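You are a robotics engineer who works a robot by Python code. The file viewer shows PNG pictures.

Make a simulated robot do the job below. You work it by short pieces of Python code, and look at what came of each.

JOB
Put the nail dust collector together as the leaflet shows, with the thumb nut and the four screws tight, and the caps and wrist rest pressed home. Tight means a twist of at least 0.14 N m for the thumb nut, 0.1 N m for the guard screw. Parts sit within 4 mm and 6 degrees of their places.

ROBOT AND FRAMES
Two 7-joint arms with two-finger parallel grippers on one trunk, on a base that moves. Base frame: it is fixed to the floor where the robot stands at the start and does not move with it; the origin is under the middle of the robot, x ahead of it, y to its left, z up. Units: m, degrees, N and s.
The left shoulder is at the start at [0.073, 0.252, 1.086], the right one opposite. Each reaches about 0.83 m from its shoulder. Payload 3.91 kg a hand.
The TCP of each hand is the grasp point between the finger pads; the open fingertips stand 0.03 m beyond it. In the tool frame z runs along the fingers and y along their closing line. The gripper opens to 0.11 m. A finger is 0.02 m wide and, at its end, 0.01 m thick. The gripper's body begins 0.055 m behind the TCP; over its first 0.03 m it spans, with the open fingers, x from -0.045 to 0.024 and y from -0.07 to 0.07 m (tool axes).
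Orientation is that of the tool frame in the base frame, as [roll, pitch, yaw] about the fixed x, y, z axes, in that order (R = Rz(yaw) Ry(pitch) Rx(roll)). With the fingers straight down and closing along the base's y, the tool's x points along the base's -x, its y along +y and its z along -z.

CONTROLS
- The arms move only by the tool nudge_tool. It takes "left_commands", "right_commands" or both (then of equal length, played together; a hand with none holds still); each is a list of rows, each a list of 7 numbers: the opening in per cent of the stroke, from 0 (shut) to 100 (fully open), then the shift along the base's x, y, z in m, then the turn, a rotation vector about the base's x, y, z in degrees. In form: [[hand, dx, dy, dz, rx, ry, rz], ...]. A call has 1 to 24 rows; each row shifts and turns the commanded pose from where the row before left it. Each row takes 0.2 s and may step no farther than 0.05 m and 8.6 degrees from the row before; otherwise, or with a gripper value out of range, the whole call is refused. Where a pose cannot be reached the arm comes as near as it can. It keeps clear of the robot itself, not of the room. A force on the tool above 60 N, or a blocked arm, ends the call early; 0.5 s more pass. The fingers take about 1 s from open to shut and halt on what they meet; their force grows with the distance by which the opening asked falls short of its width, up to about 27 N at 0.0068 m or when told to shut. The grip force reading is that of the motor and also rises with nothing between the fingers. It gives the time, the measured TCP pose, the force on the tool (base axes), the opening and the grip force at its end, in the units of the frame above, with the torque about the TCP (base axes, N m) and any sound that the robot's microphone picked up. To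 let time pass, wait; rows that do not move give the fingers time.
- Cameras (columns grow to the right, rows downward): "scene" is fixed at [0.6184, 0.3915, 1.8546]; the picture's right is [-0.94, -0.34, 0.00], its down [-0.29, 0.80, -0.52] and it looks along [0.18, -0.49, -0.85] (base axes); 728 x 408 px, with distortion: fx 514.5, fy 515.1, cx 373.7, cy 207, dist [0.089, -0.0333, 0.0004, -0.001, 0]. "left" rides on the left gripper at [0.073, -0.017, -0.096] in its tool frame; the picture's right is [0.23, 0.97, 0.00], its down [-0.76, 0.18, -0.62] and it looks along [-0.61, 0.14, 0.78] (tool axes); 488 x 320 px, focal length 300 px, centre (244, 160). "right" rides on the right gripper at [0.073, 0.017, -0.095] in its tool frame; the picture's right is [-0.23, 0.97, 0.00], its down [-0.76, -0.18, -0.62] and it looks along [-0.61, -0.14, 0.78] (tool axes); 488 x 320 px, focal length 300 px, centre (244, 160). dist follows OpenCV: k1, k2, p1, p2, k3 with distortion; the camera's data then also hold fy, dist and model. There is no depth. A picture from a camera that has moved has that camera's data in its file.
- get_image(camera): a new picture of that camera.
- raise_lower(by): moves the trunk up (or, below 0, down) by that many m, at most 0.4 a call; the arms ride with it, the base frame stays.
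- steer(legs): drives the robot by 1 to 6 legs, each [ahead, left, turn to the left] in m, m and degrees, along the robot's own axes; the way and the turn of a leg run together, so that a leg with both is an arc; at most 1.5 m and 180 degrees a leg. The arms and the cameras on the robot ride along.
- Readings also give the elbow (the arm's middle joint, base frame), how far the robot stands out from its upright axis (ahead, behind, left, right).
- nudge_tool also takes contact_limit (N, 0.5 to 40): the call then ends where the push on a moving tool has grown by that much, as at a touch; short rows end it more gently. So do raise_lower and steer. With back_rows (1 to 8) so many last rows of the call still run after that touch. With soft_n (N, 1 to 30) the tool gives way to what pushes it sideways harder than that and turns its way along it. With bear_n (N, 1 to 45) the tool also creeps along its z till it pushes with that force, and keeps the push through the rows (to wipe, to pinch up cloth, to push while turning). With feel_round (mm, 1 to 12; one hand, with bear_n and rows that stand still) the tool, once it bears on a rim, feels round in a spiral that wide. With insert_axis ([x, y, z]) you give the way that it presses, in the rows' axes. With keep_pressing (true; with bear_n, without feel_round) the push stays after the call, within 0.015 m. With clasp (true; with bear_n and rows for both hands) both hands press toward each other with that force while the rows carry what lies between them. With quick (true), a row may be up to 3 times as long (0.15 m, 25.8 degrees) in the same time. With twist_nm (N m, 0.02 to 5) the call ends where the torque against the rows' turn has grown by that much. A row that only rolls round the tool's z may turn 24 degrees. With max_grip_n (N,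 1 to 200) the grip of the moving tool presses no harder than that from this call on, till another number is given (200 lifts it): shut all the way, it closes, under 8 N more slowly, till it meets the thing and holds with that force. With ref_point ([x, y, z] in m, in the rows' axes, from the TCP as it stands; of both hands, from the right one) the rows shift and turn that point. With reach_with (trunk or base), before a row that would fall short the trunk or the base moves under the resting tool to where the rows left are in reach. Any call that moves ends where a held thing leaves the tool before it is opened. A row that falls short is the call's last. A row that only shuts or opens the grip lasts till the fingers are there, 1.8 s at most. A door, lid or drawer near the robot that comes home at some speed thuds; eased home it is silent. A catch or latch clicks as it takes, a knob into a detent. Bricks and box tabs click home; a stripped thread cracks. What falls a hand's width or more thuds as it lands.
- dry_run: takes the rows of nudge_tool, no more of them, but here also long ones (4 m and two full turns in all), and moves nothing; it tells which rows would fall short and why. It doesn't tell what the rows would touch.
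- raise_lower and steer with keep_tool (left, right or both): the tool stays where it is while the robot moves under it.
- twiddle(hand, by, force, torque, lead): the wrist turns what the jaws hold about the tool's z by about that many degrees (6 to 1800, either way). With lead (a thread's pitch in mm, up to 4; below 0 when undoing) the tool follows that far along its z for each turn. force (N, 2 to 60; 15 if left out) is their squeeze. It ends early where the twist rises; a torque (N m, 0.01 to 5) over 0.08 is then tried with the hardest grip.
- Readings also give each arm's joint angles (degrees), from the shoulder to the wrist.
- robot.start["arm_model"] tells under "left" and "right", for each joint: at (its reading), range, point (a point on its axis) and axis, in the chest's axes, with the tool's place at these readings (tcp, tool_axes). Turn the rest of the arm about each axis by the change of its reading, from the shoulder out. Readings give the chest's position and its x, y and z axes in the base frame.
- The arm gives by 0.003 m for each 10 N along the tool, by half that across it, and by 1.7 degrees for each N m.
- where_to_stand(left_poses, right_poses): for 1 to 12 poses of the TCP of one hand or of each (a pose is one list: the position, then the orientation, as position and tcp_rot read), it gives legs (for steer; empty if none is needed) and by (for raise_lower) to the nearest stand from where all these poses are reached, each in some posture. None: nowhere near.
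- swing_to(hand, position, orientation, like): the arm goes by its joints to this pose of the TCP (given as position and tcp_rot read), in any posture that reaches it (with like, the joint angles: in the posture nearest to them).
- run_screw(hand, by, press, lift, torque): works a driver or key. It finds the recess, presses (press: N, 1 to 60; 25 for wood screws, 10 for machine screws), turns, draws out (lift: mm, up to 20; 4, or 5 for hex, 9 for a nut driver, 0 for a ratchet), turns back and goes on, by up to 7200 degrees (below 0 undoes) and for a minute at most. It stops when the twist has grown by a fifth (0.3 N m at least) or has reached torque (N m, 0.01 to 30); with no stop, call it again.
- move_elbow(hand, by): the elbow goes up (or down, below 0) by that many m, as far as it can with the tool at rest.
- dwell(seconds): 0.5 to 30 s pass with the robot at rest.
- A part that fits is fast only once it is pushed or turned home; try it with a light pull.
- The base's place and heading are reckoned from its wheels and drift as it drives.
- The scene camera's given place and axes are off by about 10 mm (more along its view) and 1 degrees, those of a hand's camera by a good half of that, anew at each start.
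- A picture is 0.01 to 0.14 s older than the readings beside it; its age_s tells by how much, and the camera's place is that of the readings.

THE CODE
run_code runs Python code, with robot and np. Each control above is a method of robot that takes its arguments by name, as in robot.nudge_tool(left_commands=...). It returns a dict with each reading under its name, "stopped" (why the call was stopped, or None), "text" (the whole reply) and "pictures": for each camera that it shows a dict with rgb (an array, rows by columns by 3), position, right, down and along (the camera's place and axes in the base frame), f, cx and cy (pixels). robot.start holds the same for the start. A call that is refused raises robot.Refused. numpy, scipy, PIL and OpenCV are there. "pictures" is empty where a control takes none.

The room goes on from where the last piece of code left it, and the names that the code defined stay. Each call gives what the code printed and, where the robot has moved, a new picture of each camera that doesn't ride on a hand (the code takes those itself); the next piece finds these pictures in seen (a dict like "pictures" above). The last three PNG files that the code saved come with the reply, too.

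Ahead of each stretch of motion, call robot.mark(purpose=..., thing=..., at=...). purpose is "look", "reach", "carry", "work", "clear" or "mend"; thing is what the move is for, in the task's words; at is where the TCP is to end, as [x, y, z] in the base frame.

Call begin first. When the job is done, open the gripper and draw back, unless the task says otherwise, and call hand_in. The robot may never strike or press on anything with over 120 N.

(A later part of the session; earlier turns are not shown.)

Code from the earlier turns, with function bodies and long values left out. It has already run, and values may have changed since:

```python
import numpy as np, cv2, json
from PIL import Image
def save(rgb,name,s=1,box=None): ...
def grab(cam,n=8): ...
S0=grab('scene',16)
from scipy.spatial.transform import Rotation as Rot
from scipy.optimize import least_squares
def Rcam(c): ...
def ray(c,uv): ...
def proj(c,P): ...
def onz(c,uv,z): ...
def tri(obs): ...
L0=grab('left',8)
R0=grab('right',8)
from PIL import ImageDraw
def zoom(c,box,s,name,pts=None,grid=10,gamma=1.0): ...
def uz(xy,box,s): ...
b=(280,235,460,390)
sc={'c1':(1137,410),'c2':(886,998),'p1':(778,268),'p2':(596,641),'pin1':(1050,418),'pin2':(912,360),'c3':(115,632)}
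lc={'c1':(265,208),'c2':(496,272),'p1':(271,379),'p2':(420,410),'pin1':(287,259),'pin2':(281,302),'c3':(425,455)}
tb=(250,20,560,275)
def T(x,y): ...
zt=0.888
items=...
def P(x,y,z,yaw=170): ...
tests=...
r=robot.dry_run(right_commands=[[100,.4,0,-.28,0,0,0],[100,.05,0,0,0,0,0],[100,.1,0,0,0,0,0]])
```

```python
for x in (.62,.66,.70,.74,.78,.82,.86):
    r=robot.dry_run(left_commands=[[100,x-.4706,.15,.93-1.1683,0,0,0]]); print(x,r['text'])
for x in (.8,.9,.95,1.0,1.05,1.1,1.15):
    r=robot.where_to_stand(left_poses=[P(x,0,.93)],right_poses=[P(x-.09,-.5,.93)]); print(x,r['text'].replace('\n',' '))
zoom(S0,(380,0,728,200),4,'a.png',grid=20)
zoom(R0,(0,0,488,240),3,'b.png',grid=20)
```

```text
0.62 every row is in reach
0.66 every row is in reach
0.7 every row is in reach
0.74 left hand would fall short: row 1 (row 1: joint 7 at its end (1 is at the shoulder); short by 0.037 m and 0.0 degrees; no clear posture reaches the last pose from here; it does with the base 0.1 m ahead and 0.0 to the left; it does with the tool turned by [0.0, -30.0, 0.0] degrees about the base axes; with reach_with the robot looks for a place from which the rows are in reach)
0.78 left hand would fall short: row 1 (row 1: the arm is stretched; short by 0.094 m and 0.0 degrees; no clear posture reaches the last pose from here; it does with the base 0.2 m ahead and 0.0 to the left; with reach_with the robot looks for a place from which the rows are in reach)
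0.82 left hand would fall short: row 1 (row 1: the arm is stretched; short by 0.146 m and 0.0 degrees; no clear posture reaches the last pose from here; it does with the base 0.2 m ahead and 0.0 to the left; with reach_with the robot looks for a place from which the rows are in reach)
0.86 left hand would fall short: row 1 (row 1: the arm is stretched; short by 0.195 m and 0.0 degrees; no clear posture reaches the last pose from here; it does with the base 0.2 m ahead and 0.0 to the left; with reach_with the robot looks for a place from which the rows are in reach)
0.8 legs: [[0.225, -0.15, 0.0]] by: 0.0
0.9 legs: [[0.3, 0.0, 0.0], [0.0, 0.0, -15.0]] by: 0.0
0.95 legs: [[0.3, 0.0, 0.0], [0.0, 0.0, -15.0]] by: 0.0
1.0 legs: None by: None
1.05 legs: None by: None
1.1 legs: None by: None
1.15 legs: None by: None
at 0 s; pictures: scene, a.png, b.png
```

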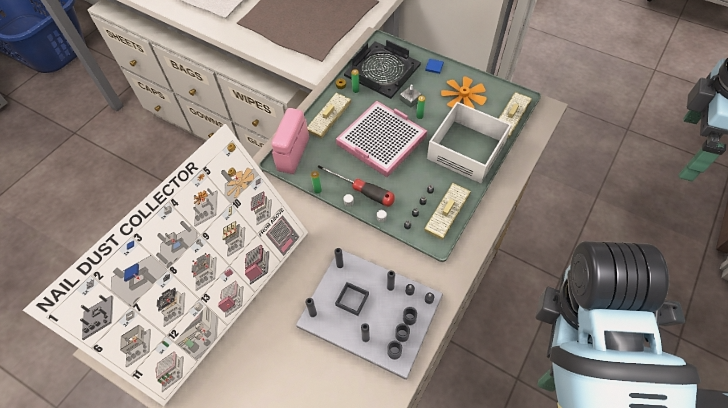

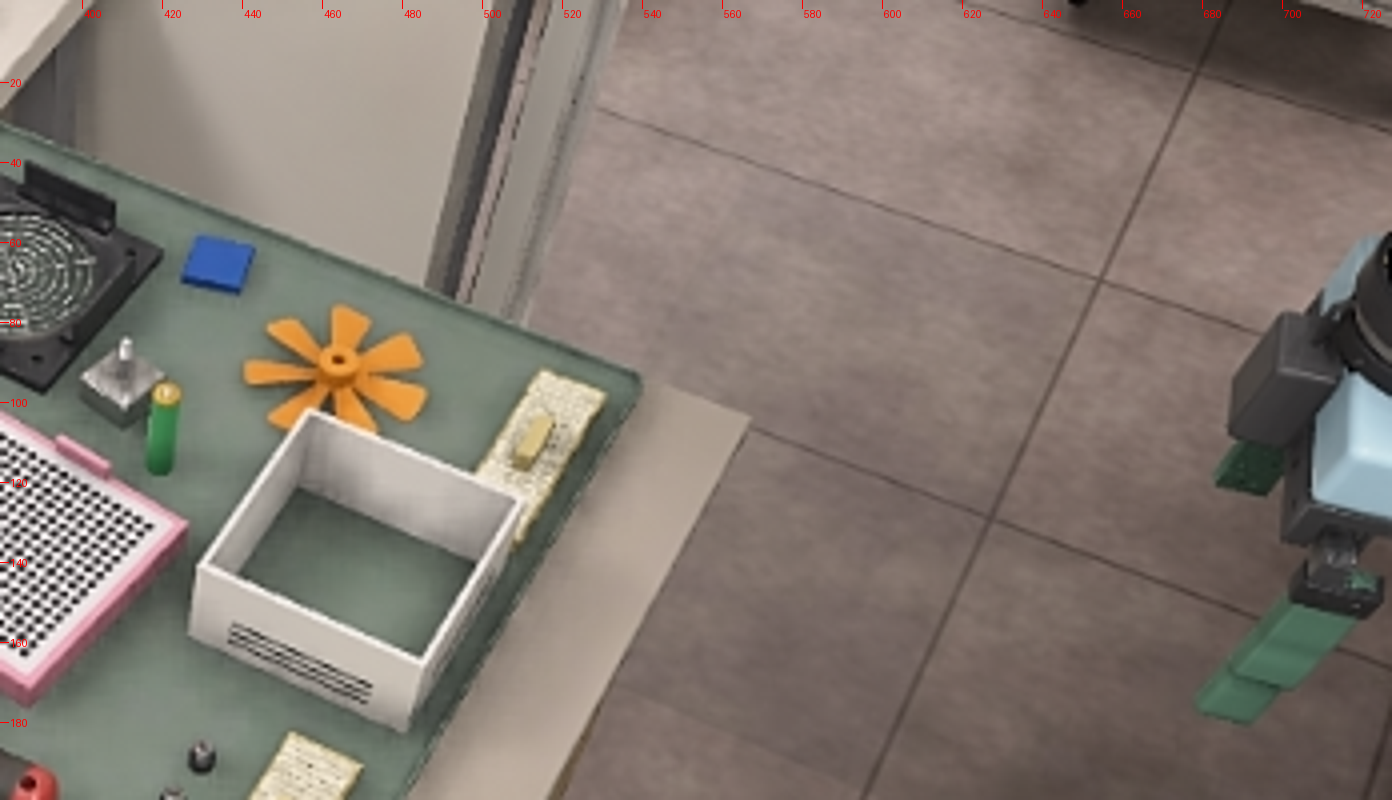

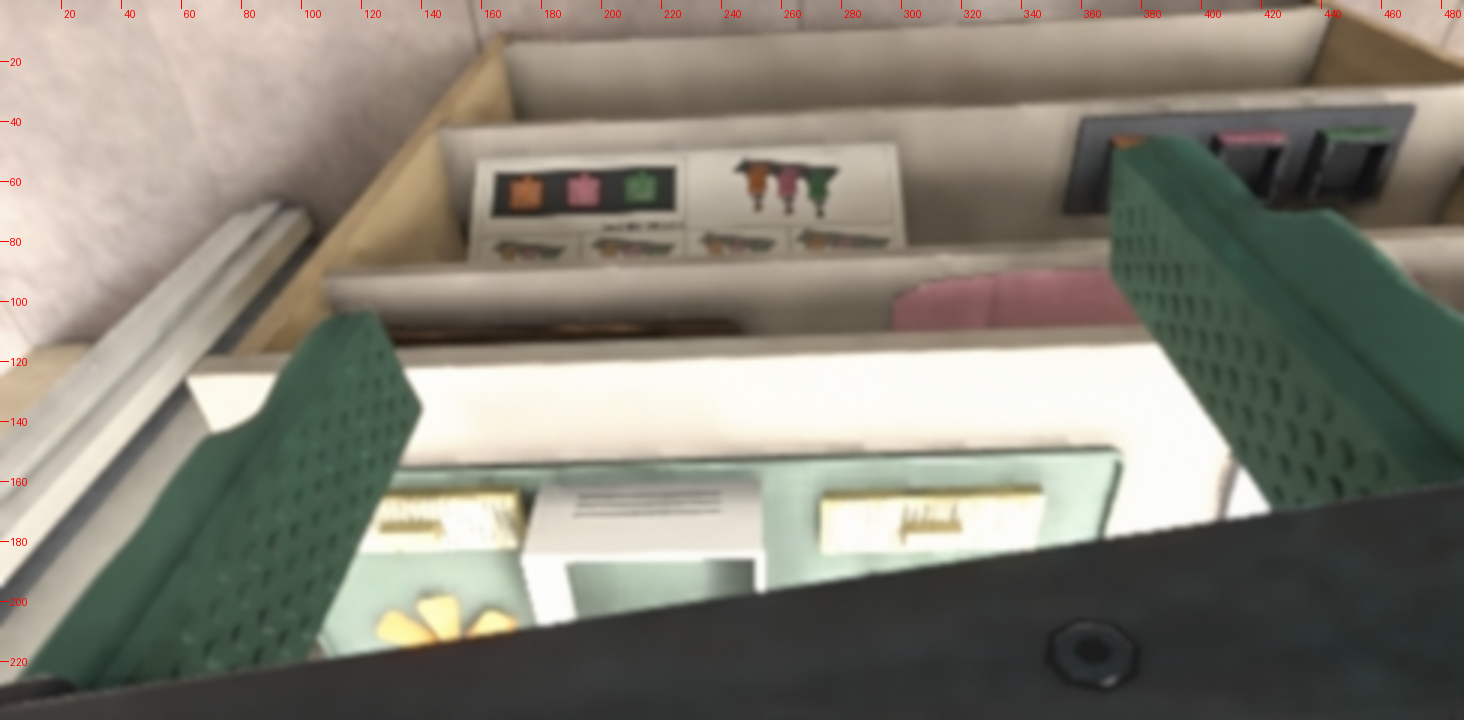

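```python
print('cab foot',onz(R0,(92,67),0),onz(R0,(103,76),0), 'table foot',onz(R0,(168,11),0),onz(R0,(436,1),0))
for uv in [(0,194),(0,165),(103,76),(88,68)]: d=ray(R0,uv); print(uv,np.degrees(np.arctan2(d[1],d[0])),d)
for uv in [(500,0),(487,68),(536,0),(510,80),(398,10),(398,35)]: d=ray(S0,uv); print(uv,np.degrees(np.arctan2(d[1],d[0])),d, S0['position']+d*(-0.85-S0['position'][1])/d[1])
print('table corner',tri([(S0,(567,104)),(R0,(62,125))]))
AM=robot.start['arm_model']
def fk_chest(side,q):
    m=AM[side]; Rm=np.eye(3); t=np.zeros(3); pts=[];axs=[]
    for i in range(7):
        a=np.array(m['axis'][i]);a=a/np.linalg.norm(a); p0=np.array(m['point'][i])
        pts.append(Rm@p0+t); axs.append(Rm@a)
        Ri=Rot.from_rotvec(a*np.radians(q[i]-m['at'][i])).as_matrix()
        t=Rm@(p0-Ri@p0)+t; Rm=Rm@Ri
    return Rm@np.array(m['tcp'])+t, Rm@np.array(m['tool_axes']).T, np.array(pts), np.array(axs)
CH0=(np.array(robot.start['chest position']),np.array(robot.start['chest axes']).T)
for s in ('left','right'):
    p_,R_,pts,_=fk_chest(s,robot.start[s+'_joint angles']); print(CH0[0]+CH0[1]@p_, Rot.from_matrix(CH0[1]@R_).as_euler('xyz',degrees=True)); print(CH0[0]+pts@CH0[1].T)
def Rz(a): return Rot.from_euler('z',a,degrees=True).as_matrix()
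def RPY(r,p,y): return Rot.from_euler('xyz',[r,p,y],degrees=True).as_matrix()
def chest_at(x,y,h): return (Rz(h)@CH0[0]+np.array([x,y,0]),Rz(h)@CH0[1])
def ik(side,ch,p,Rt,q0,it=60,marg=3):
    lo,hi=np.array(AM[side]['range']).T; lo=lo+marg;hi=hi-marg
    pt=ch[1].T@(np.array(p)-ch[0]); Rc=ch[1].T@Rt; q=np.clip(np.array(q0,float),lo,hi)
    for k in range(it):
        p_,R_,pts,axs=fk_chest(side,q)
        e=np.r_[pt-p_,0.25*Rot.from_matrix(Rc@R_.T).as_rotvec()]
        if np.linalg.norm(e)<3e-4: break
        J=np.vstack([np.cross(axs,p_-pts).T,0.25*axs.T])
        w=np.ones(7)
        for rep in range(3):
            Jw=J*w; dq=w*(Jw.T@np.linalg.solve(Jw@Jw.T+2e-4*np.eye(6),e))
            bad=((q<=lo+1e-6)&(dq<0))|((q>=hi-1e-6)&(dq>0))
            if not bad.any(): break
            w[bad]=0
        dq=np.degrees(dq); dq*=min(1,20/np.abs(dq).max()); q=np.clip(q+dq,lo,hi)
    return q,np.linalg.norm(e)
```

```text
cab foot [ 0.6065 -1.0289  0.    ] [ 0.6557 -1.0026  0.    ] table foot [ 0.4686 -0.6122  0.    ] [0.6718 0.4217 0.    ]
(0, 194) -61.83234979504698 [ 0.3944 -0.7366 -0.5494]
(0, 165) -64.98514485211469 [ 0.3388 -0.7261 -0.5983]
(103, 76) -62.268407936324365 [ 0.2531 -0.4815 -0.8391]
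(88, 68) -66.5706933239487 [ 0.2199 -0.5076 -0.8331]
(500, 0) -85.79292168907322 [ 0.0594 -0.807  -0.5875] [ 0.7097 -0.85    0.9508]
(487, 68) -86.31312158095523 [ 0.0474 -0.7362 -0.6751] [ 0.6984 -0.85    0.7162]
(536, 0) -89.9276992795526 [ 0.001  -0.8151 -0.5793] [ 0.62   -0.85    0.9724]
(510, 80) -89.85567151114286 [ 0.0018 -0.7298 -0.6837] [ 0.6215 -0.85    0.6915]
(398, 10) -73.249185189199 [ 0.2276 -0.7562 -0.6135] [ 0.9921 -0.85    0.8474]
(398, 35) -73.41418732682877 [ 0.2179 -0.7316 -0.6459] [ 0.9882 -0.85    0.7585]
table corner (array([ 0.4663, -0.6352,  0.853 ]), [0.0048394374181280715, 0.004839437418128283])
[0.4712 0.102  1.1696] [-179.9738   -0.017  -179.8847]
[[0.0733 0.1817 1.0861]
 [0.0733 0.2517 1.0861]
 [0.158  0.2904 1.1221]
 [0.3624 0.3541 1.2185]
 [0.4143 0.2823 1.2706]
 [0.4712 0.1021 1.3597]
 [0.4712 0.1021 1.3046]]
[ 0.336  -0.2714  1.2072] [ 179.9483   -0.0229 -179.8801]
[[ 0.0733 -0.1823  1.0861]
 [ 0.0733 -0.2523  1.0861]
 [ 0.077  -0.3223  1.1572]
 [ 0.1092 -0.4715  1.3357]
 [ 0.1886 -0.4172  1.372 ]
 [ 0.3361 -0.2715  1.3973]
 [ 0.3361 -0.2715  1.3422]]
at 0 s; pictures: none, as the robot has not moved
```

```python
pts={'pad':(.8175,-.62,.92),'nut':(1.023,-.477,.92),'guard':(.94,-.567,.93),'rest':(1.045,-.235,.99),'f1':(1.01,-.37,.93),'f2':(.59,-.526,.93),'f3':(.665,-.21,.93),'hous':(.67,-.39,.95),'scr':(.73,-.18,.93),'pocket':(.79,.05,.93),'postFL':(.85,.10,.99),'postFLhi':(.85,.10,1.15),'sock':(.66,.1,.96),'pin':(.645,0,.94)}
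rng=np.random.default_rng(0)
def yawmap(side,ch,p,yaws,seed):
    out='';q=np.array(seed,float)
    lo,hi=np.array(AM[side]['range']).T
    for y in yaws:
        ok=False
        for t in range(3):
            q0=q if t==0 else np.r_[np.array(seed[:6])+rng.normal(0,25,6),rng.uniform(-170,170)]
            q1,e=ik(side,ch,p,RPY(180,0,y),q0,it=30)
            if e<1e-3: ok=True;q=q1;break
        out+='#' if ok else '.'
    return out,q
import time
t0=time.time()
for st in [(0.225,-0.3,-60),(0.235,-0.3,-50)]:
    ch=chest_at(*st); sh=ch[0]+ch[1]@np.array([.02,.252,0]); print(st,sh)
    for k,p_ in pts.items():
        o,q=yawmap('left',ch,p_,range(0,360,30),robot.start['left_joint angles']); print(k.ljust(9),round(float(np.linalg.norm(np.array(p_)+[0,0,.19]-sh)),3),o,np.round(q))
print(time.time()-t0)
```

```text
(0.225, -0.3, -60) [ 0.4796 -0.2376  1.0861]
pad       0.511 ###.######## [128.  52. -97.  85. -85.  89.  63.]
nut       0.594 ..########## [ 133.   62. -107.   55.  -82.   88.   22.]
guard     0.567 ####.####### [ 148.   51. -132.   67.  -66.   78.   37.]
rest      0.573 #####.###### [ 167.   90. -117.   65.  -98.  107.    3.]
f1        0.548 ############ [116.  81. -78.  74. -93.  97.  23.]
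f2        0.311 ############ [129.  53. -93. 133. -83.  90. 110.]
f3        0.19 ............ [ 144.   23.  -73.   87.  -68.  115. -107.]
hous      0.25 ............ [ 144.   23.  -73.   87.  -68.  115. -107.]
scr       0.259 ............ [ 144.   23.  -73.   87.  -68.  115. -107.]
pocket    0.425 #########..# [ 120.   52.   84.  108.   88.   96. -130.]
postFL    0.51 ############ [112. 144. -77.  86. -83.  98. -27.]
postFLhi  0.562 ############ [ 88. 144. -59.  69. -69. 108. -35.]
sock      0.388 ##########.# [ 137.   65.   68.  117.   81.   93. -154.]
pin       0.293 ##########.. [108.  53.  87. 137.  85. 105. 140.]
(0.235, -0.3, -50) [ 0.4749 -0.1944  1.0861]
pad       0.547 ###.######## [ 104.   29.  -54.   74. -113.  111.   56.]
nut       0.617 ############ [ 117.   43.  -73.   43. -103.   98.   19.]
guard     0.597 ####.####### [123.  37. -87.  54. -91.  94.  37.]
rest      0.579 #####.###### [ 167.   70. -141.   62.  -74.   91.    6.]
f1        0.564 ####.####### [ 108.   62.  -63.   68. -102.  102.   23.]
f2        0.353 ##.######### [ 147.   34. -112.  124.  -75.   73.  103.]
f3        0.194 ............ [ 144.   23.  -73.   87.  -68.  115. -107.]
hous      0.281 ##.######### [107.  67. -62. 139. -82. 104.  91.]
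scr       0.258 ............ [ 144.   23.  -73.   87.  -68.  115. -107.]
pocket    0.4 ############ [134. 141. -85. 114. -94. 106.  -8.]
postFL    0.486 ############ [ 80. 139. -76.  93. -60.  75. -27.]
postFLhi  0.54 ############ [ 83. 136. -49.  76. -66. 107. -27.]
sock      0.354 ##########.. [108.  51.  82. 124.  87. 109. 144.]
pin       0.262 ............ [ 144.   23.  -73.   87.  -68.  115. -107.]
9.837781190872192
at 0 s; pictures: none, as the robot has not moved
```

```python
for uv in [(648,0),(727,20),(722,230),(727,270),(727,150),(727,407),(600,100)]: print(uv,onz(S0,uv,0))
from scipy.spatial.transform import Slerp
from scipy.interpolate import splprep,splev
ST={'last':robot.start}
LOG=[]
def show(r,side='left'):
    keys=['position','tcp_rot','wrist_force','torque','width','grasp_force','joint angles','elbow']
    print('t',r.get('time_s'),'stopped:',r.get('stopped'))
    for s in (['left','right'] if side=='both' else [side]):
        print(' ',s,' '.join(f"{k}={r.get(s+'_'+k)}" for k in keys))
    known=tuple(['left_','right_','time_s','trunk','robot x','stands','chest'])
    ex=[l for l in r['text'].split('\n') if not l.startswith(known)]
    if ex: print('  >>',' | '.join(ex))
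def done(r,side='left',quiet=False):
    ST['last']=r; LOG.append({k:v for k,v in r.items() if k!='pictures'})
    if not quiet: show(r,side)
    return r
def meas(side='left',r=None):
    r=r or ST['last']; return np.array(r[side+'_position']),RPY(*r[side+'_tcp_rot'])
for s,c in (('left',L0),('right',R0)):
    p_,R_,_,_=fk_chest(s,AM[s]['at']); Rw=CH0[1]@R_; pw=CH0[0]+CH0[1]@p_
    print(s,Rw.T@(c['position']-pw), Rw.T@Rcam(c))
```

```text
(648, 0) [ 0.0599 -2.4029  0.    ]
(727, 20) [-0.3298 -2.3623  0.    ]
(722, 230) [-0.3398 -1.0466  0.    ]
(727, 270) [-0.3594 -0.8688  0.    ]
(727, 150) [-0.3513 -1.4758  0.    ]
(727, 407) [-0.3597 -0.3441  0.    ]
(600, 100) [ 0.1975 -1.5975 -0.    ]
left [ 0.0727 -0.0175 -0.0968] [[ 0.226  -0.7616 -0.6075]
 [ 0.9742  0.1762  0.1415]
 [-0.0006 -0.6237  0.7818]]
right [ 0.0732  0.0163 -0.0949] [[-0.227  -0.761  -0.6079]
 [ 0.974  -0.1775 -0.1413]
 [-0.0003 -0.6241  0.7815]]
at 0 s; pictures: none, as the robot has not moved
```

```python
D=np.array([.205,-.33]);th=-58
v=(np.radians(th)/2)/np.sin(np.radians(th)/2)*(Rz(-th/2)[:2,:2]@D); print(v)
robot.mark(purpose='reach',thing='blue pad',at=[0.818,-0.62,0.92])
r=done(robot.steer(legs=[[float(v[0]),float(v[1]),th]]),'both')
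print(r['text'])
S1=grab('scene',8); L1=grab('left',6)
zoom(L1,(0,0,488,320),3,'l.png',grid=20)
```

```text
[ 0.3542 -0.1976]
t 3.0 stopped: None
  left position=[0.5541, -0.6615, 1.1696] tcp_rot=[-180.0, 0.0, 123.1] wrist_force=[0.3, 0.3, 0.8] torque=[0.0, -0.01, -0.01] width=0.1101 grasp_force=0.1 joint angles=[143.8, 22.8, -73.4, 87.1, -67.9, 115.2, -107.4] elbow=[0.7043, -0.4323, 1.2163]
  right position=[0.1683, -0.7528, 1.2086] tcp_rot=[-180.0, 0.1, 123.1] wrist_force=[1.2, 1.0, -0.7] torque=[0.01, -0.01, 0.03] width=0.1101 grasp_force=0.1 joint angles=[27.7, 135.5, 41.0, 112.1, 145.5, -96.9, 44.5] elbow=[-0.1233, -0.6746, 1.3348]
time_s: 3.0
left_position: [0.5541, -0.6615, 1.1696]
left_tcp_rot: [-180.0, 0.0, 123.1]
left_wrist_force: [0.3, 0.3, 0.8]
left_torque: [0.0, -0.01, -0.01]
left_width: 0.1101
left_grasp_force: 0.1
left_joint angles: [143.8, 22.8, -73.4, 87.1, -67.9, 115.2, -107.4]
left_elbow: [0.7043, -0.4323, 1.2163]
right_position: [0.1683, -0.7528, 1.2086]
right_tcp_rot: [-180.0, 0.1, 123.1]
right_wrist_force: [1.2, 1.0, -0.7]
right_torque: [0.01, -0.01, 0.03]
right_width: 0.1101
right_grasp_force: 0.1
right_joint angles: [27.7, 135.5, 41.0, 112.1, 145.5, -96.9, 44.5]
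right_elbow: [-0.1233, -0.6746, 1.3348]
trunk travel left (down, up): [-0.35, 0.164]
robot x, y, heading: [0.2122, -0.3256, -57.1]
stands out: [0.516, 0.307, 0.429, 0.551]
chest position: [0.2425, -0.3693, 1.0958]
chest axes: [[0.4685, -0.721, -0.5106], [0.8383, 0.5452, -0.0007], [0.2789, -0.4277, 0.8598]]
at 3 s; pictures: scene, l.png
```

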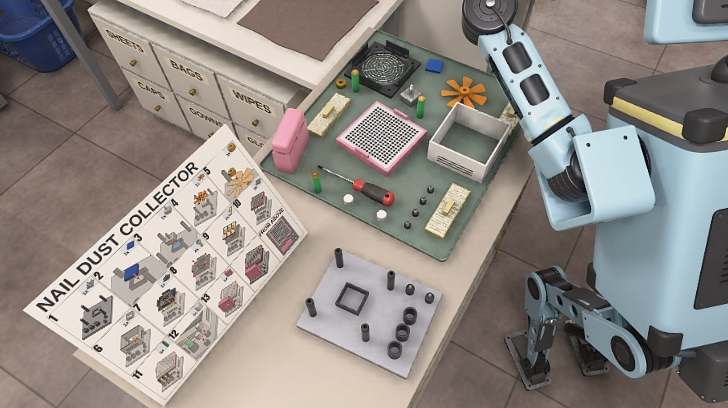

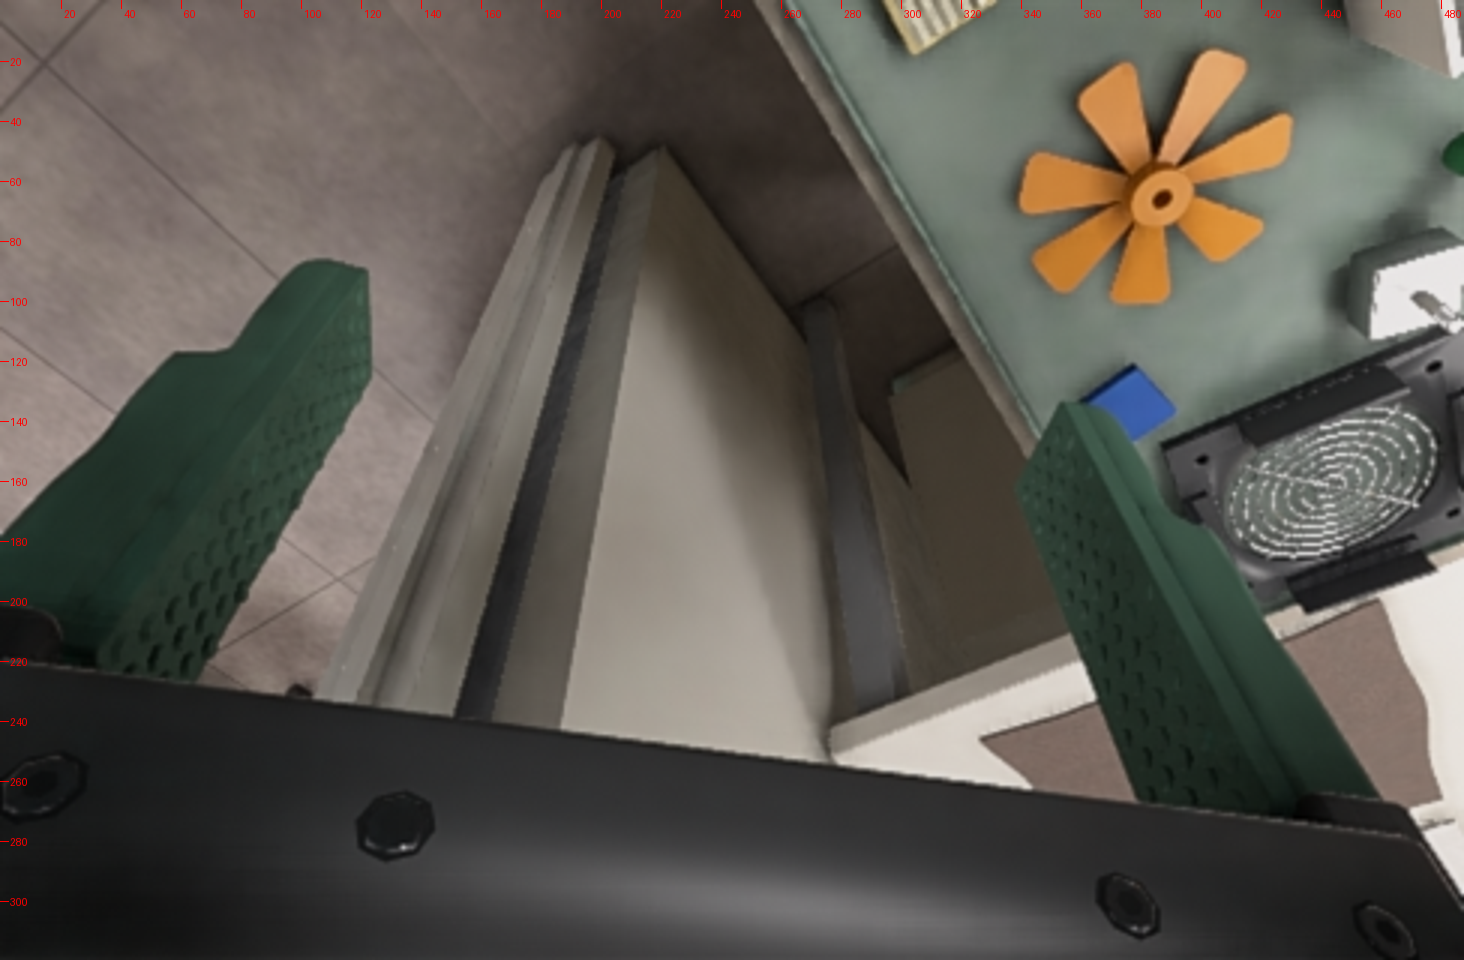

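```python
pc=np.array([onz(S0,T(*x),0.893) for x in [(898,196),(969,203),(948,262),(879,251)]]); print(pc)
e=np.roll(pc,-1,0)-pc; print(np.linalg.norm(e,axis=1),np.degrees(np.arctan2(e[:,1],e[:,0])))
CAMT={'left':np.array([0.0727,-0.0175,-0.0968]),'right':np.array([0.0732,0.0163,-0.0949])}
def rcam_nom(side):
    s=-1 if side=='left' else 1
    pos=np.array([0.073,0.017*s,-0.096]); return None
CAMR={}
for s,c in (('left',L0),('right',R0)):
    p_,R_,_,_=fk_chest(s,AM[s]['at']); Rw=CH0[1]@R_; M_=Rw.T@Rcam(c); U,_,Vt=np.linalg.svd(M_); CAMR[s]=U@Vt
def tcp_from_cam(c,side='left'):
    U,_,Vt=np.linalg.svd(Rcam(c)); Rt=(U@Vt)@CAMR[side].T
    return c['position']-Rt@CAMT[side],Rt
def eul(R_): return Rot.from_matrix(R_).as_euler('xyz',degrees=True)
def yawof(R_): return np.degrees(np.arctan2(R_[1,0],R_[0,0]))%360
def fk_world(side='left',r=None):
    r=r or ST['last']; c0=np.array(r['chest position']);cR=np.array(r['chest axes']).T
    p_,R_,pts,_=fk_chest(side,r[side+'_joint angles']); return c0+cR@p_,cR@R_
p_,R_=tcp_from_cam(L1); print(p_,eul(R_)); p_,R_=fk_world(); print(p_,eul(R_))
CMD={'left':tcp_from_cam(L1),'right':meas('right')}
GRIP={'left':100.,'right':100.}
def DOWN(yaw): return RPY(180,0,yaw)
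def mkrows(side,way,R1=None,turn=None,grip=None,vmax=0.045,wmax=8.0,nmin=2,blend=0.03,n=None,rotspan=(0,1),gripspan=(0,1),ease=True):
    """rows along a polyline with rounded corners, eased; turn = rotation vector (deg) about base axes"""
    p0,R0_=CMD[side]; W=[np.array(p0)]+[np.array(w,float) for w in way]
    dense=[W[0]]
    for i in range(1,len(W)-1):
        a,b,c=W[i-1],W[i],W[i+1]
        la,lc=np.linalg.norm(b-a),np.linalg.norm(c-b)
        ra=min(blend,la*(0.5 if i>1 else 0.8)); rc=min(blend,lc*(0.5 if i<len(W)-2 else 0.8))
        s_=b+(a-b)/max(la,1e-9)*ra; e_=b+(c-b)/max(lc,1e-9)*rc
        for t in np.linspace(0,1,12): dense.append((1-t)**2*s_+2*t*(1-t)*b+t*t*e_)
    dense.append(W[-1]); dense=np.array(dense)
    sl=np.r_[0,np.cumsum(np.linalg.norm(np.diff(dense,axis=0),axis=1))]; Ltot=sl[-1]
    if turn is None: turn=np.zeros(3) if R1 is None else np.degrees(Rot.from_matrix(R1@R0_.T).as_rotvec())
    turn=np.array(turn,float); g0=GRIP[side]; g1=g0 if grip is None else grip
    for N in ([n] if n else range(nmin,200)):
        if ease:
            k=np.arange(N)+.5; ramp=min(2.5,N/2); w=np.minimum(1,np.minimum(k,N-k)/ramp)
        else: w=np.ones(N)
        u=np.r_[0,np.cumsum(w)/w.sum()]
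        ur=np.clip((u-rotspan[0])/(rotspan[1]-rotspan[0]),0,1)
        if n or (np.diff(u).max()*Ltot<=vmax and np.diff(ur).max()*np.linalg.norm(turn)<=wmax): break
    Pp=np.stack([np.interp(u*Ltot,sl,dense[:,j]) for j in range(3)],1) if Ltot>1e-9 else np.tile(W[0],(N+1,1))
    ug=np.clip((u-gripspan[0])/(gripspan[1]-gripspan[0]),0,1)
    return [[float(g0+(g1-g0)*ug[i+1])]+[float(x) for x in Pp[i+1]-Pp[i]]+[float(x) for x in turn*(ur[i+1]-ur[i])] for i in range(N)]
def apply_rows(side,rows):
    p_,R_=CMD[side]; p_=np.array(p_)
    for w in rows: p_=p_+np.array(w[1:4]); R_=Rot.from_rotvec(np.radians(w[4:7])).as_matrix()@R_
    CMD[side]=(p_,R_); GRIP[side]=rows[-1][0]
def dry(side,rows):
    if len(rows)>24:
        k=int(np.ceil(len(rows)/24)); rr=[]
        for i in range(0,len(rows),k):
            g=np.array(rows[i:i+k]); rr.append([g[-1,0]]+list(g[:,1:].sum(0)))
        rows=[[float(x) for x in w] for w in rr]
    return robot.dry_run(**{side+'_commands':rows})['text']
def here(side='left'):
    c=robot.get_image(camera=side)['pictures'][side]; return tcp_from_cam(c,side)
def run(side,rows,check=True,quiet=False,**kw):
    if check:
        t=dry(side,rows)
        if 'every row is in reach' not in t: raise RuntimeError(t)
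    for i in range(0,len(rows),24):
        part=rows[i:i+24]
        r=robot.nudge_tool(**{side+'_commands':part},**kw); apply_rows(side,part)
        if r['stopped']: break
    done(r,side,quiet)
    h=here(side); d=h[0]-CMD[side][0]; dr=np.degrees(Rot.from_matrix(h[1]@CMD[side][1].T).as_rotvec())
    if not quiet: print('  cam-tcp',h[0],'yaw %.1f'%yawof(h[1]),'minus cmd mm',np.round(d*1000,1),'deg',np.round(dr,2))
    if r['stopped'] or kw.get('bear_n') or kw.get('soft_n'): CMD[side]=h
    return r
def go(way,yaw=None,side='left',dyaw=None,R1=None,grip=None,check=True,quiet=False,opts={},**kw):
    if not hasattr(way[0],'__len__'): way=[way]
    turn=None
    if yaw is not None: R1=DOWN(yaw)
    if dyaw is not None: turn=[0,0,dyaw]
    rows=mkrows(side,way,R1=R1,turn=turn,grip=grip,**kw)
    return run(side,rows,check=check,quiet=quiet,**opts)
print(dry('left',mkrows('left',[[.68,-.65,1.12],[.81,-.62,1.02],[.817,-.62,.92]],turn=[0,0,135])))
```

```text
[[ 0.837  -0.6398  0.893 ]
 [ 0.8004 -0.6473  0.893 ]
 [ 0.7988 -0.6027  0.893 ]
 [ 0.8346 -0.5982  0.893 ]]
[0.0373 0.0447 0.0362 0.0417] [-168.3938   92.1435    7.033   -86.7457]
[ 0.5553 -0.6619  1.1688] [-179.8543    0.0495  123.1288]
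[ 0.5546 -0.6614  1.1693] [-179.9334    0.0219  123.1544]
every row is in reach
at 3 s; pictures: scene
```

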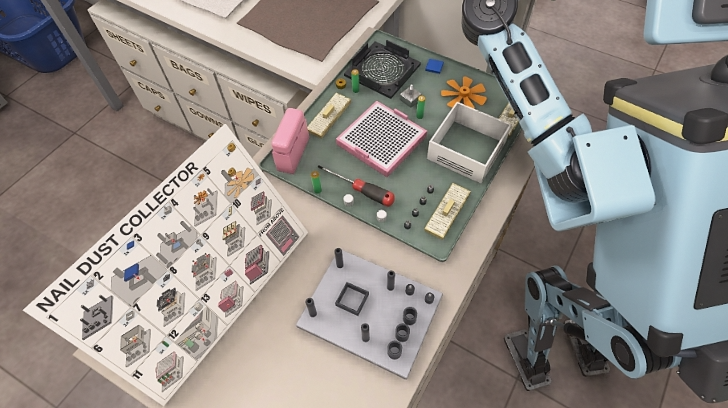

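```python
V={'S':S0,'L0':L0,'L1':L1}
robot.mark(purpose='reach',thing='blue pad',at=[0.818,-0.62,0.92])
r=go([.70,-.63,1.08],yaw=165,grip=80)
V['L2']=grab('left',6); zoom(V['L2'],(0,0,488,320),3,'l2.png',grid=20)
r=go([.795,-.62,.99],yaw=185,grip=55)
V['L3']=grab('left',6); zoom(V['L3'],(0,0,488,320),3,'l3.png',grid=20)
p_,R_=fk_world(); print(p_,eul(R_))
```

```text
t 5.2 stopped: None
  left position=[0.6982, -0.6314, 1.0807] tcp_rot=[179.7, 0.0, 165.0] wrist_force=[0.2, 0.5, -0.7] torque=[-0.06, -0.01, -0.02] width=0.0882 grasp_force=0.0 joint angles=[144.4, 42.5, -91.7, 92.4, -71.7, 103.6, -86.2] elbow=[0.7659, -0.3406, 1.1909]
  >> left joints allow a turn about the tool's z of: [80.0, -270.0]
  cam-tcp [ 0.6983 -0.6313  1.0798] yaw 165.1 minus cmd mm [-1.7 -1.3 -0.2] deg [0.21 0.15 0.05]
t 7.1 stopped: None
  left position=[0.7934, -0.6207, 0.9906] tcp_rot=[179.9, -0.2, -175.0] wrist_force=[0.2, -0.4, 0.0] torque=[-0.03, -0.03, 0.0] width=0.0608 grasp_force=0.0 joint angles=[136.7, 49.4, -97.5, 86.3, -79.8, 95.4, -81.3] elbow=[0.7876, -0.3132, 1.1488]
  >> left joints allow a turn about the tool's z of: [90.0, -250.0]
  cam-tcp [ 0.7933 -0.621   0.9896] yaw 185.1 minus cmd mm [-1.7 -1.  -0.4] deg [0.05 0.31 0.08]
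[ 0.7943 -0.6209  0.9898] [ 179.851    -0.1926 -174.9808]
at 7 s; pictures: scene, l2.png, l3.png
```

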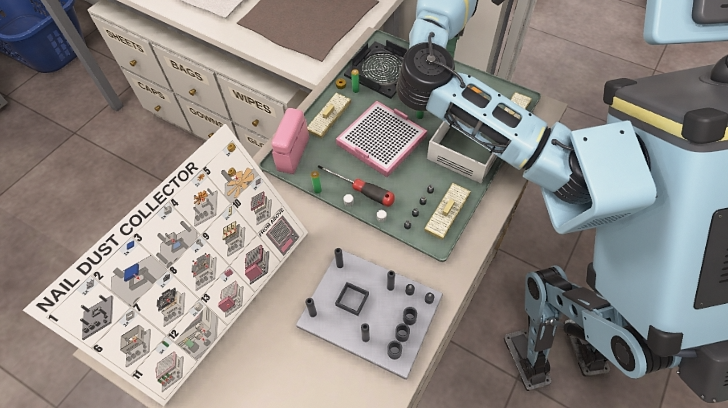

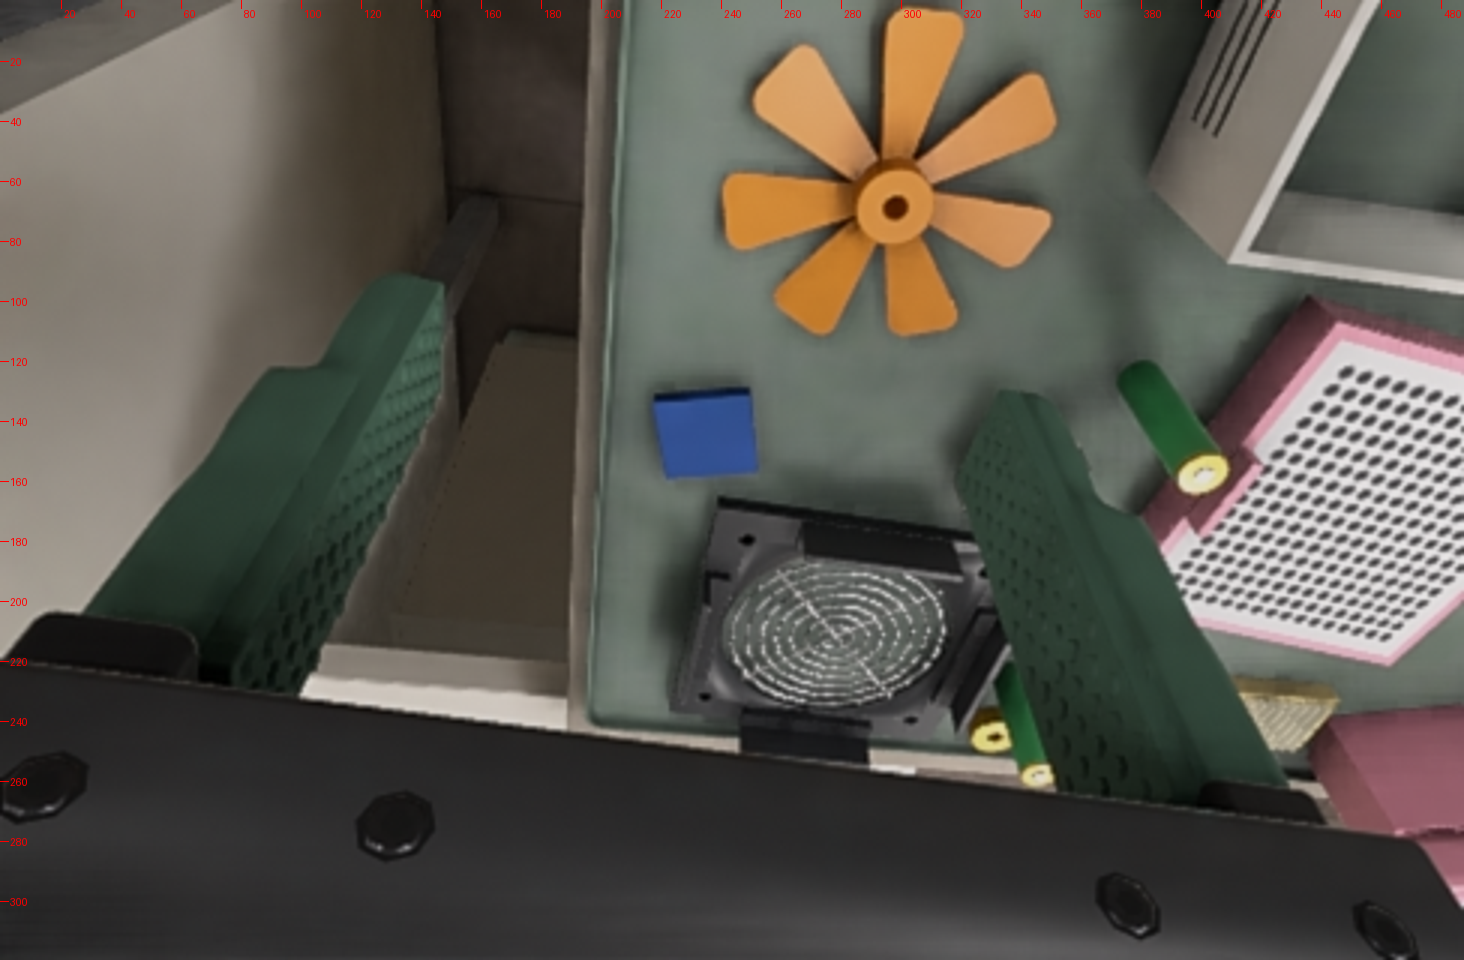

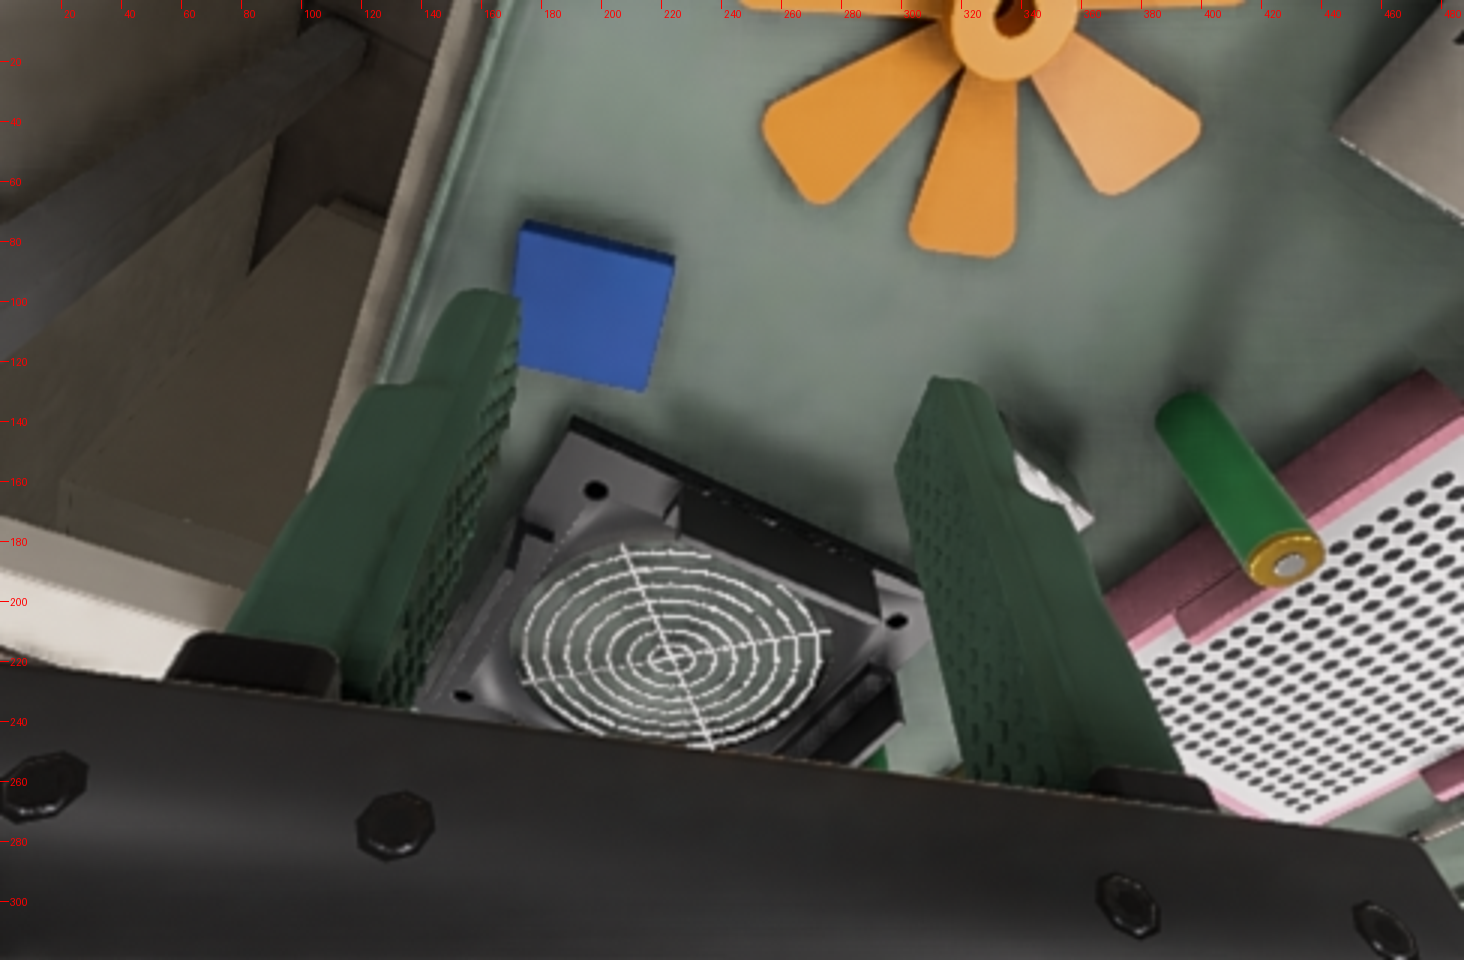

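```python
from scipy.sparse import lil_matrix
OBS=[]  # (view,name,(u,v),sigma)
def add(view,d,s=3,box=(0,0),sig=0.5):
    for k,xy in d.items():
        OBS[:]=[o for o in OBS if not(o[0]==view and o[1]==k)]
        OBS.append((view,k,uz(xy,box,s),sig))
add('L1',{'fan':(1162,198),'gNR':(1202,460),'gNL':(1434,367),'gFL':(1454,512),'gC':(1333,484)})
add('L2',{'fan':(896,207),'padNR':(655,402),'padNL':(750,394),'padFL':(757,471),'padFR':(666,478),'gNR':(747,540),'gFR':(705,696),'gFL':(910,720),'gC':(838,634),'bat2':(1202,474),'nut':(994,736),'bat1':(1038,775),'hFR':(1229,263),'grFR':(1391,663)})
add('L3',{'fan':(1015,14),'padNR':(520,231),'padNL':(675,265),'padFL':(644,391),'gNR':(596,490),'gNL':(897,621),'gFR':(464,695),'gC':(673,659),'bat2':(1289,565)})
add('S',{'fan':(1074,350),'gFR':(632,133),'gNR':(813,216),'gNL':(696,349),'gC':(664,236),'bat2':(858,389),'bat1':(525,257),'nut':(455,311),'hFR':(1037,410),'grFR':(636,404)},5,tb)
add('S',{'padFR':(898,196),'padNR':(969,203),'padNL':(948,260),'padFL':(879,251)},5,tb,0.8)
add('S',{'pNR':(778,268),'pNL':(596,641),'pFR':(408,107),'pFL':(205,460),'cNR':(1137,410),'cNL':(886,998),'cFL':(115,632),'kFR':(470,330),'kNR':(622,398),'kNL':(547,553),'kFL':(387,478)},7,(280,235))
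add('L0',{'pNR':(178,703),'pNL':(697,809),'cNR':(145,120),'cNL':(970,327),'cFL':(720,963)},7,(110,90))
# finger tip corners: (width, sign of y, sign of x, pixel)
FING=[(0.1101,-1,1,(368,270)),(0.1101,-1,-1,(371,378)),(0.1101,1,1,(1063,404)),(0.1101,1,-1,(1016,487)),
(0.0882,-1,1,(443,285)),(0.0882,1,1,(1000,391)),(0.0882,1,-1,(957,477)),(0.0608,-1,1,(518,298)),(0.0608,1,1,(932,378)),(0.0608,1,-1,(895,465))]
STAND={'L0':0}; CURST=1
CAL={'S':np.zeros(6),'L':np.zeros(6),'R':np.zeros(6),'st':{0:np.zeros(3)},'v':{},'f':np.array([0.008,0.03,0.0])}
PT={}
def rv(v): return Rot.from_rotvec(v).as_matrix()
def corr(c,d,st=None,dv=None):
    o=dict(c); R_=Rcam(c); U,_,Vt=np.linalg.svd(R_); R_=U@Vt
    pos=c['position']+R_@d[:3]; R_=R_@rv(d[3:6])
    if dv is not None: pos=pos+dv[:3]; R_=rv(dv[3:])@R_
    if st is not None:
        Q=rv([0,0,st[2]]); c0=np.array([.8,-.2,0]); pos=Q@(pos-c0)+c0+[st[0],st[1],0]; R_=Q@R_
    o['position']=pos;o['right'],o['down'],o['along']=R_.T; return o
def cam(v,cal=None):
    cal=cal or CAL
    if not isinstance(v,str): return corr(v,cal['S'] if v.get('dist') is not None else cal['L'])
    if v[0]=='S': return corr(V[v],cal['S'])
    return corr(V[v],cal[v[0]],cal['st'].get(STAND.get(v,1)),cal['v'].get(v))
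def toolcam(cal=None,side='left'):
    cal=cal or CAL
    c={'position':CAMT[side],'right':CAMR[side][:,0],'down':CAMR[side][:,1],'along':CAMR[side][:,2],'f':299.6,'cx':244.,'cy':160.}
    return corr(c,cal[side[0].upper()])
EXTRA=[]
def BA(verbose=True,sv=(0.0005,0.0015),fing=True):
    cnt={}
    for o in OBS: cnt[o[1]]=cnt.get(o[1],0)+1
    names=[k for k in cnt if cnt[k]>1]; obs=[o for o in OBS if cnt[o[1]]>1]
    for k in names:
        if k not in PT: PT[k]=tri([(cam(o[0]),o[2]) for o in obs if o[1]==k])[0]
    views=sorted({o[0] for o in obs}); hv=[v for v in views if v[0]!='S']; sts=sorted(CAL['st'])
    x0=np.concatenate([CAL['S'],CAL['L'],CAL['R'],CAL['f']]+[CAL['st'][s] for s in sts]+[CAL['v'].get(v,np.zeros(6)) for v in hv]+[PT[k] for k in names])
    byv={v:[o for o in obs if o[0]==v] for v in views}
    def un(x):
        cal={'S':x[:6],'L':x[6:12],'R':x[12:18],'f':x[18:21],'st':{},'v':{}};i=21
        for s in sts: cal['st'][s]=x[i:i+3];i+=3
        for v in hv: cal['v'][v]=x[i:i+6];i+=6
        return cal,dict(zip(names,x[i:].reshape(-1,3)))
    def res(x,parts=False):
        cal,pt=un(x);out=[]
        for v in views:
            oo=byv[v]; out.append(((proj(cam(v,cal),[pt[o[1]] for o in oo])-np.array([o[2] for o in oo]))/np.array([o[3] for o in oo])[:,None]).ravel())
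        f=cal['f']; fr=((proj(toolcam(cal),[[sx*f[0],sy*(w/2+f[2]),f[1]] for w,sy,sx,_ in FING])-np.array([uz(q[3],(0,0),3) for q in FING]))/1.0).ravel()
        if parts: return out,fr
        out.append(fr*(1 if fing else 0))
        out+= [cal['S']/[.015,.015,.02,.02,.02,.02],cal['L']/[.004,.004,.005,.009,.009,.009],cal['R']/[.004,.004,.005,.009,.009,.009],(f-[.009,.03,0])/[.002,.001,.001]]
        out+=[cal['st'][s]/[.02,.02,.03] for s in sts]+[cal['v'][v]/np.repeat(sv,3) for v in hv]
        for fn in EXTRA: out.append(np.atleast_1d(fn(pt)))
        return np.concatenate(out)
    s=least_squares(res,x0,x_scale=0.001,loss='soft_l1',f_scale=2,max_nfev=25)
    cal,pt=un(s.x); CAL.update(cal); PT.update(pt)
    cov=np.linalg.inv(s.jac.T@s.jac); sd=np.sqrt(np.diag(cov)); sc,sp=un(sd)
    if verbose:
        print('cost',round(s.cost,1),'n',len(s.fun)-len(s.x))
        for k in 'SL': print(k,np.round(cal[k][:3]*1e3,1),np.round(np.degrees(cal[k][3:]),2),'+-',np.round(sc[k][:3]*1e3,1),np.round(np.degrees(sc[k][3:]),2))
        print('f',cal['f'],'st',cal['st'])
        out,fr=res(s.x,True)
        for v,o in zip(views,out):
            o=o.reshape(-1,2); bad=[(q[1],np.round(e*q[3],1).tolist()) for q,e in zip(byv[v],o) if np.linalg.norm(e)>2]
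            if bad: print(v,bad)
        print('fing',np.round(fr,1))
    return sp
sp=BA()
for k in PT: print(k,PT[k],np.round(sp[k]*1e3,1))
```

```text
cost 52.4 n 64
S [ 6.5 10.7 20.6] [ 0.75 -0.57 -0.54] +- [10.8  8.9 13. ] [0.44 0.46 0.39]
L [ 3.5 -5.5 -4.8] [-0.16 -0.45  0.76] +- [0.7 0.9 2.3] [0.27 0.22 0.17]
f [0.0096 0.0299 0.0021] st {0: array([0.0084, 0.0021, 0.0167])}
S [('grFR', [1.0, 5.8])]
fing [-0.5  0.2 -0.  -0.8  0.2 -0.7  0.6  0.2 -1.1 -0.2  1.  -0.2  1.4  0.3  3.9  1.1 -2.2 -0.7 -2.1  0.1]
fan [ 0.7355 -0.5755  0.8833] [1.2 0.8 2.8]
gNR [ 0.8922 -0.6313  0.8739] [2.4 1.  3.7]
gNL [ 0.9185 -0.5199  0.8743] [2.2 1.4 3.3]
gFL [ 1.0401 -0.5454  0.8666] [15.3  2.8 11.8]
gC [ 0.9604 -0.5883  0.8737] [2.8 1.3 3.7]
padNR [ 0.8164 -0.6661  0.8737] [2.2 0.9 4.3]
padNL [ 0.815  -0.627   0.8717] [2.  0.8 3.9]
padFL [ 0.8553 -0.6254  0.8705] [2.5 0.9 4.1]
padFR [ 0.8566 -0.665   0.8715] [2.8 1.2 4.3]
gFR [ 1.0046 -0.6581  0.8729] [3.6 1.4 4.1]
bat2 [ 0.8193 -0.4693  0.9298] [1.5 1.5 2.6]
nut [ 1.0435 -0.5001  0.8764] [3.5 2.  3.9]
bat1 [ 1.0013 -0.497   0.9291] [3.1 1.8 3.4]
hFR [ 0.7378 -0.4846  0.9315] [1.5 1.4 2.9]
grFR [ 0.8984 -0.3861  0.9533] [2.6 2.5 3.1]
pNR [ 0.73   -0.0032  0.9526] [4.  5.1 8.4]
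pNL [0.7388 0.1076 0.9513] [4.6 5.4 8.1]
cNR [ 0.6307 -0.027   0.8897] [ 4.3  5.5 10.4]
cNL [0.6453 0.1472 0.8851] [5.3 5.7 9.5]
cFL [0.8705 0.1296 0.8868] [5.2 5.9 9.6]
at 7 s; pictures: none, as the robot has not moved
```

```python
OBS[:]=[o for o in OBS if o[1]!='grFR']; PT.pop('grFR')
add('L2',{'grFL':(1391,663)}); add('S',{'grFL':(433,593)},5,tb)
def same_z(names,s=0.0004): return lambda pt:(np.array([pt[k][2] for k in names])-np.mean([pt[k][2] for k in names]))/s
EXTRA[:]=[same_z(['gNR','gNL','gFL','gFR']),same_z(['padNR','padNL','padFL','padFR']),same_z(['cNR','cNL','cFL']),same_z(['pNR','pNL']),same_z(['bat1','bat2'])]
sp=BA()
for k in PT: print(k,PT[k],np.round(sp[k]*1e3,1))
zoom(V['L3'],(120,70,360,260),6,'l3.png',grid=10,gamma=.7)
```

```text
cost 29.2 n 79
S [ 0.8  0.2 17.8] [ 0.35 -0.41 -0.17] +- [ 9.8  7.7 11. ] [0.35 0.42 0.28]
L [ 3.5 -5.8 -4.9] [-0.29 -0.43  0.71] +- [0.7 0.9 2.2] [0.23 0.22 0.17]
f [0.0096 0.0299 0.0022] st {0: array([ 0.0056, -0.0016,  0.0033])}
fing [-0.5  0.1 -0.  -0.9  0.2 -0.6  0.5  0.3 -1.  -0.2  1.  -0.1  1.4  0.3  3.9  1.1 -2.1 -0.6 -2.   0.1]
fan [ 0.7357 -0.5756  0.8836] [1.2 0.8 2.7]
gNR [ 0.8919 -0.6312  0.8749] [2. 1. 3.]
gNL [ 0.9185 -0.52    0.8749] [2.1 1.4 3. ]
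gFL [ 1.0299 -0.5467  0.8749] [3.  1.7 3. ]
gC [ 0.9599 -0.5883  0.8749] [2.6 1.3 3.1]
padNR [ 0.8173 -0.6662  0.8726] [1.8 0.9 3.2]
padNL [ 0.8149 -0.627   0.8726] [1.7 0.8 3.2]
padFL [ 0.8543 -0.6254  0.8725] [2.  0.9 3.2]
padFR [ 0.8562 -0.6648  0.8726] [2.2 1.1 3.2]
gFR [ 1.0032 -0.6577  0.8749] [2.8 1.4 3. ]
bat2 [ 0.8191 -0.4695  0.9304] [1.5 1.4 2.6]
nut [ 1.0431 -0.5002  0.8778] [3.  1.9 3.2]
bat1 [ 1.0008 -0.4971  0.9304] [2.6 1.7 2.6]
hFR [ 0.7376 -0.4849  0.932 ] [1.4 1.3 2.8]
pNR [ 0.7353 -0.007   0.9483] [3.4 4.5 6.5]
pNL [0.7446 0.1052 0.9482] [4.  4.9 6.5]
cNR [ 0.635  -0.0304  0.8828] [3.4 4.6 7.6]
cNL [0.6499 0.1463 0.8827] [4.2 5.2 7.6]
cFL [0.8782 0.1264 0.8827] [4.5 5.2 7.6]
grFL [ 0.9786 -0.3165  0.8887] [2.6 2.6 3. ]
at 7 s; pictures: l3.png
```

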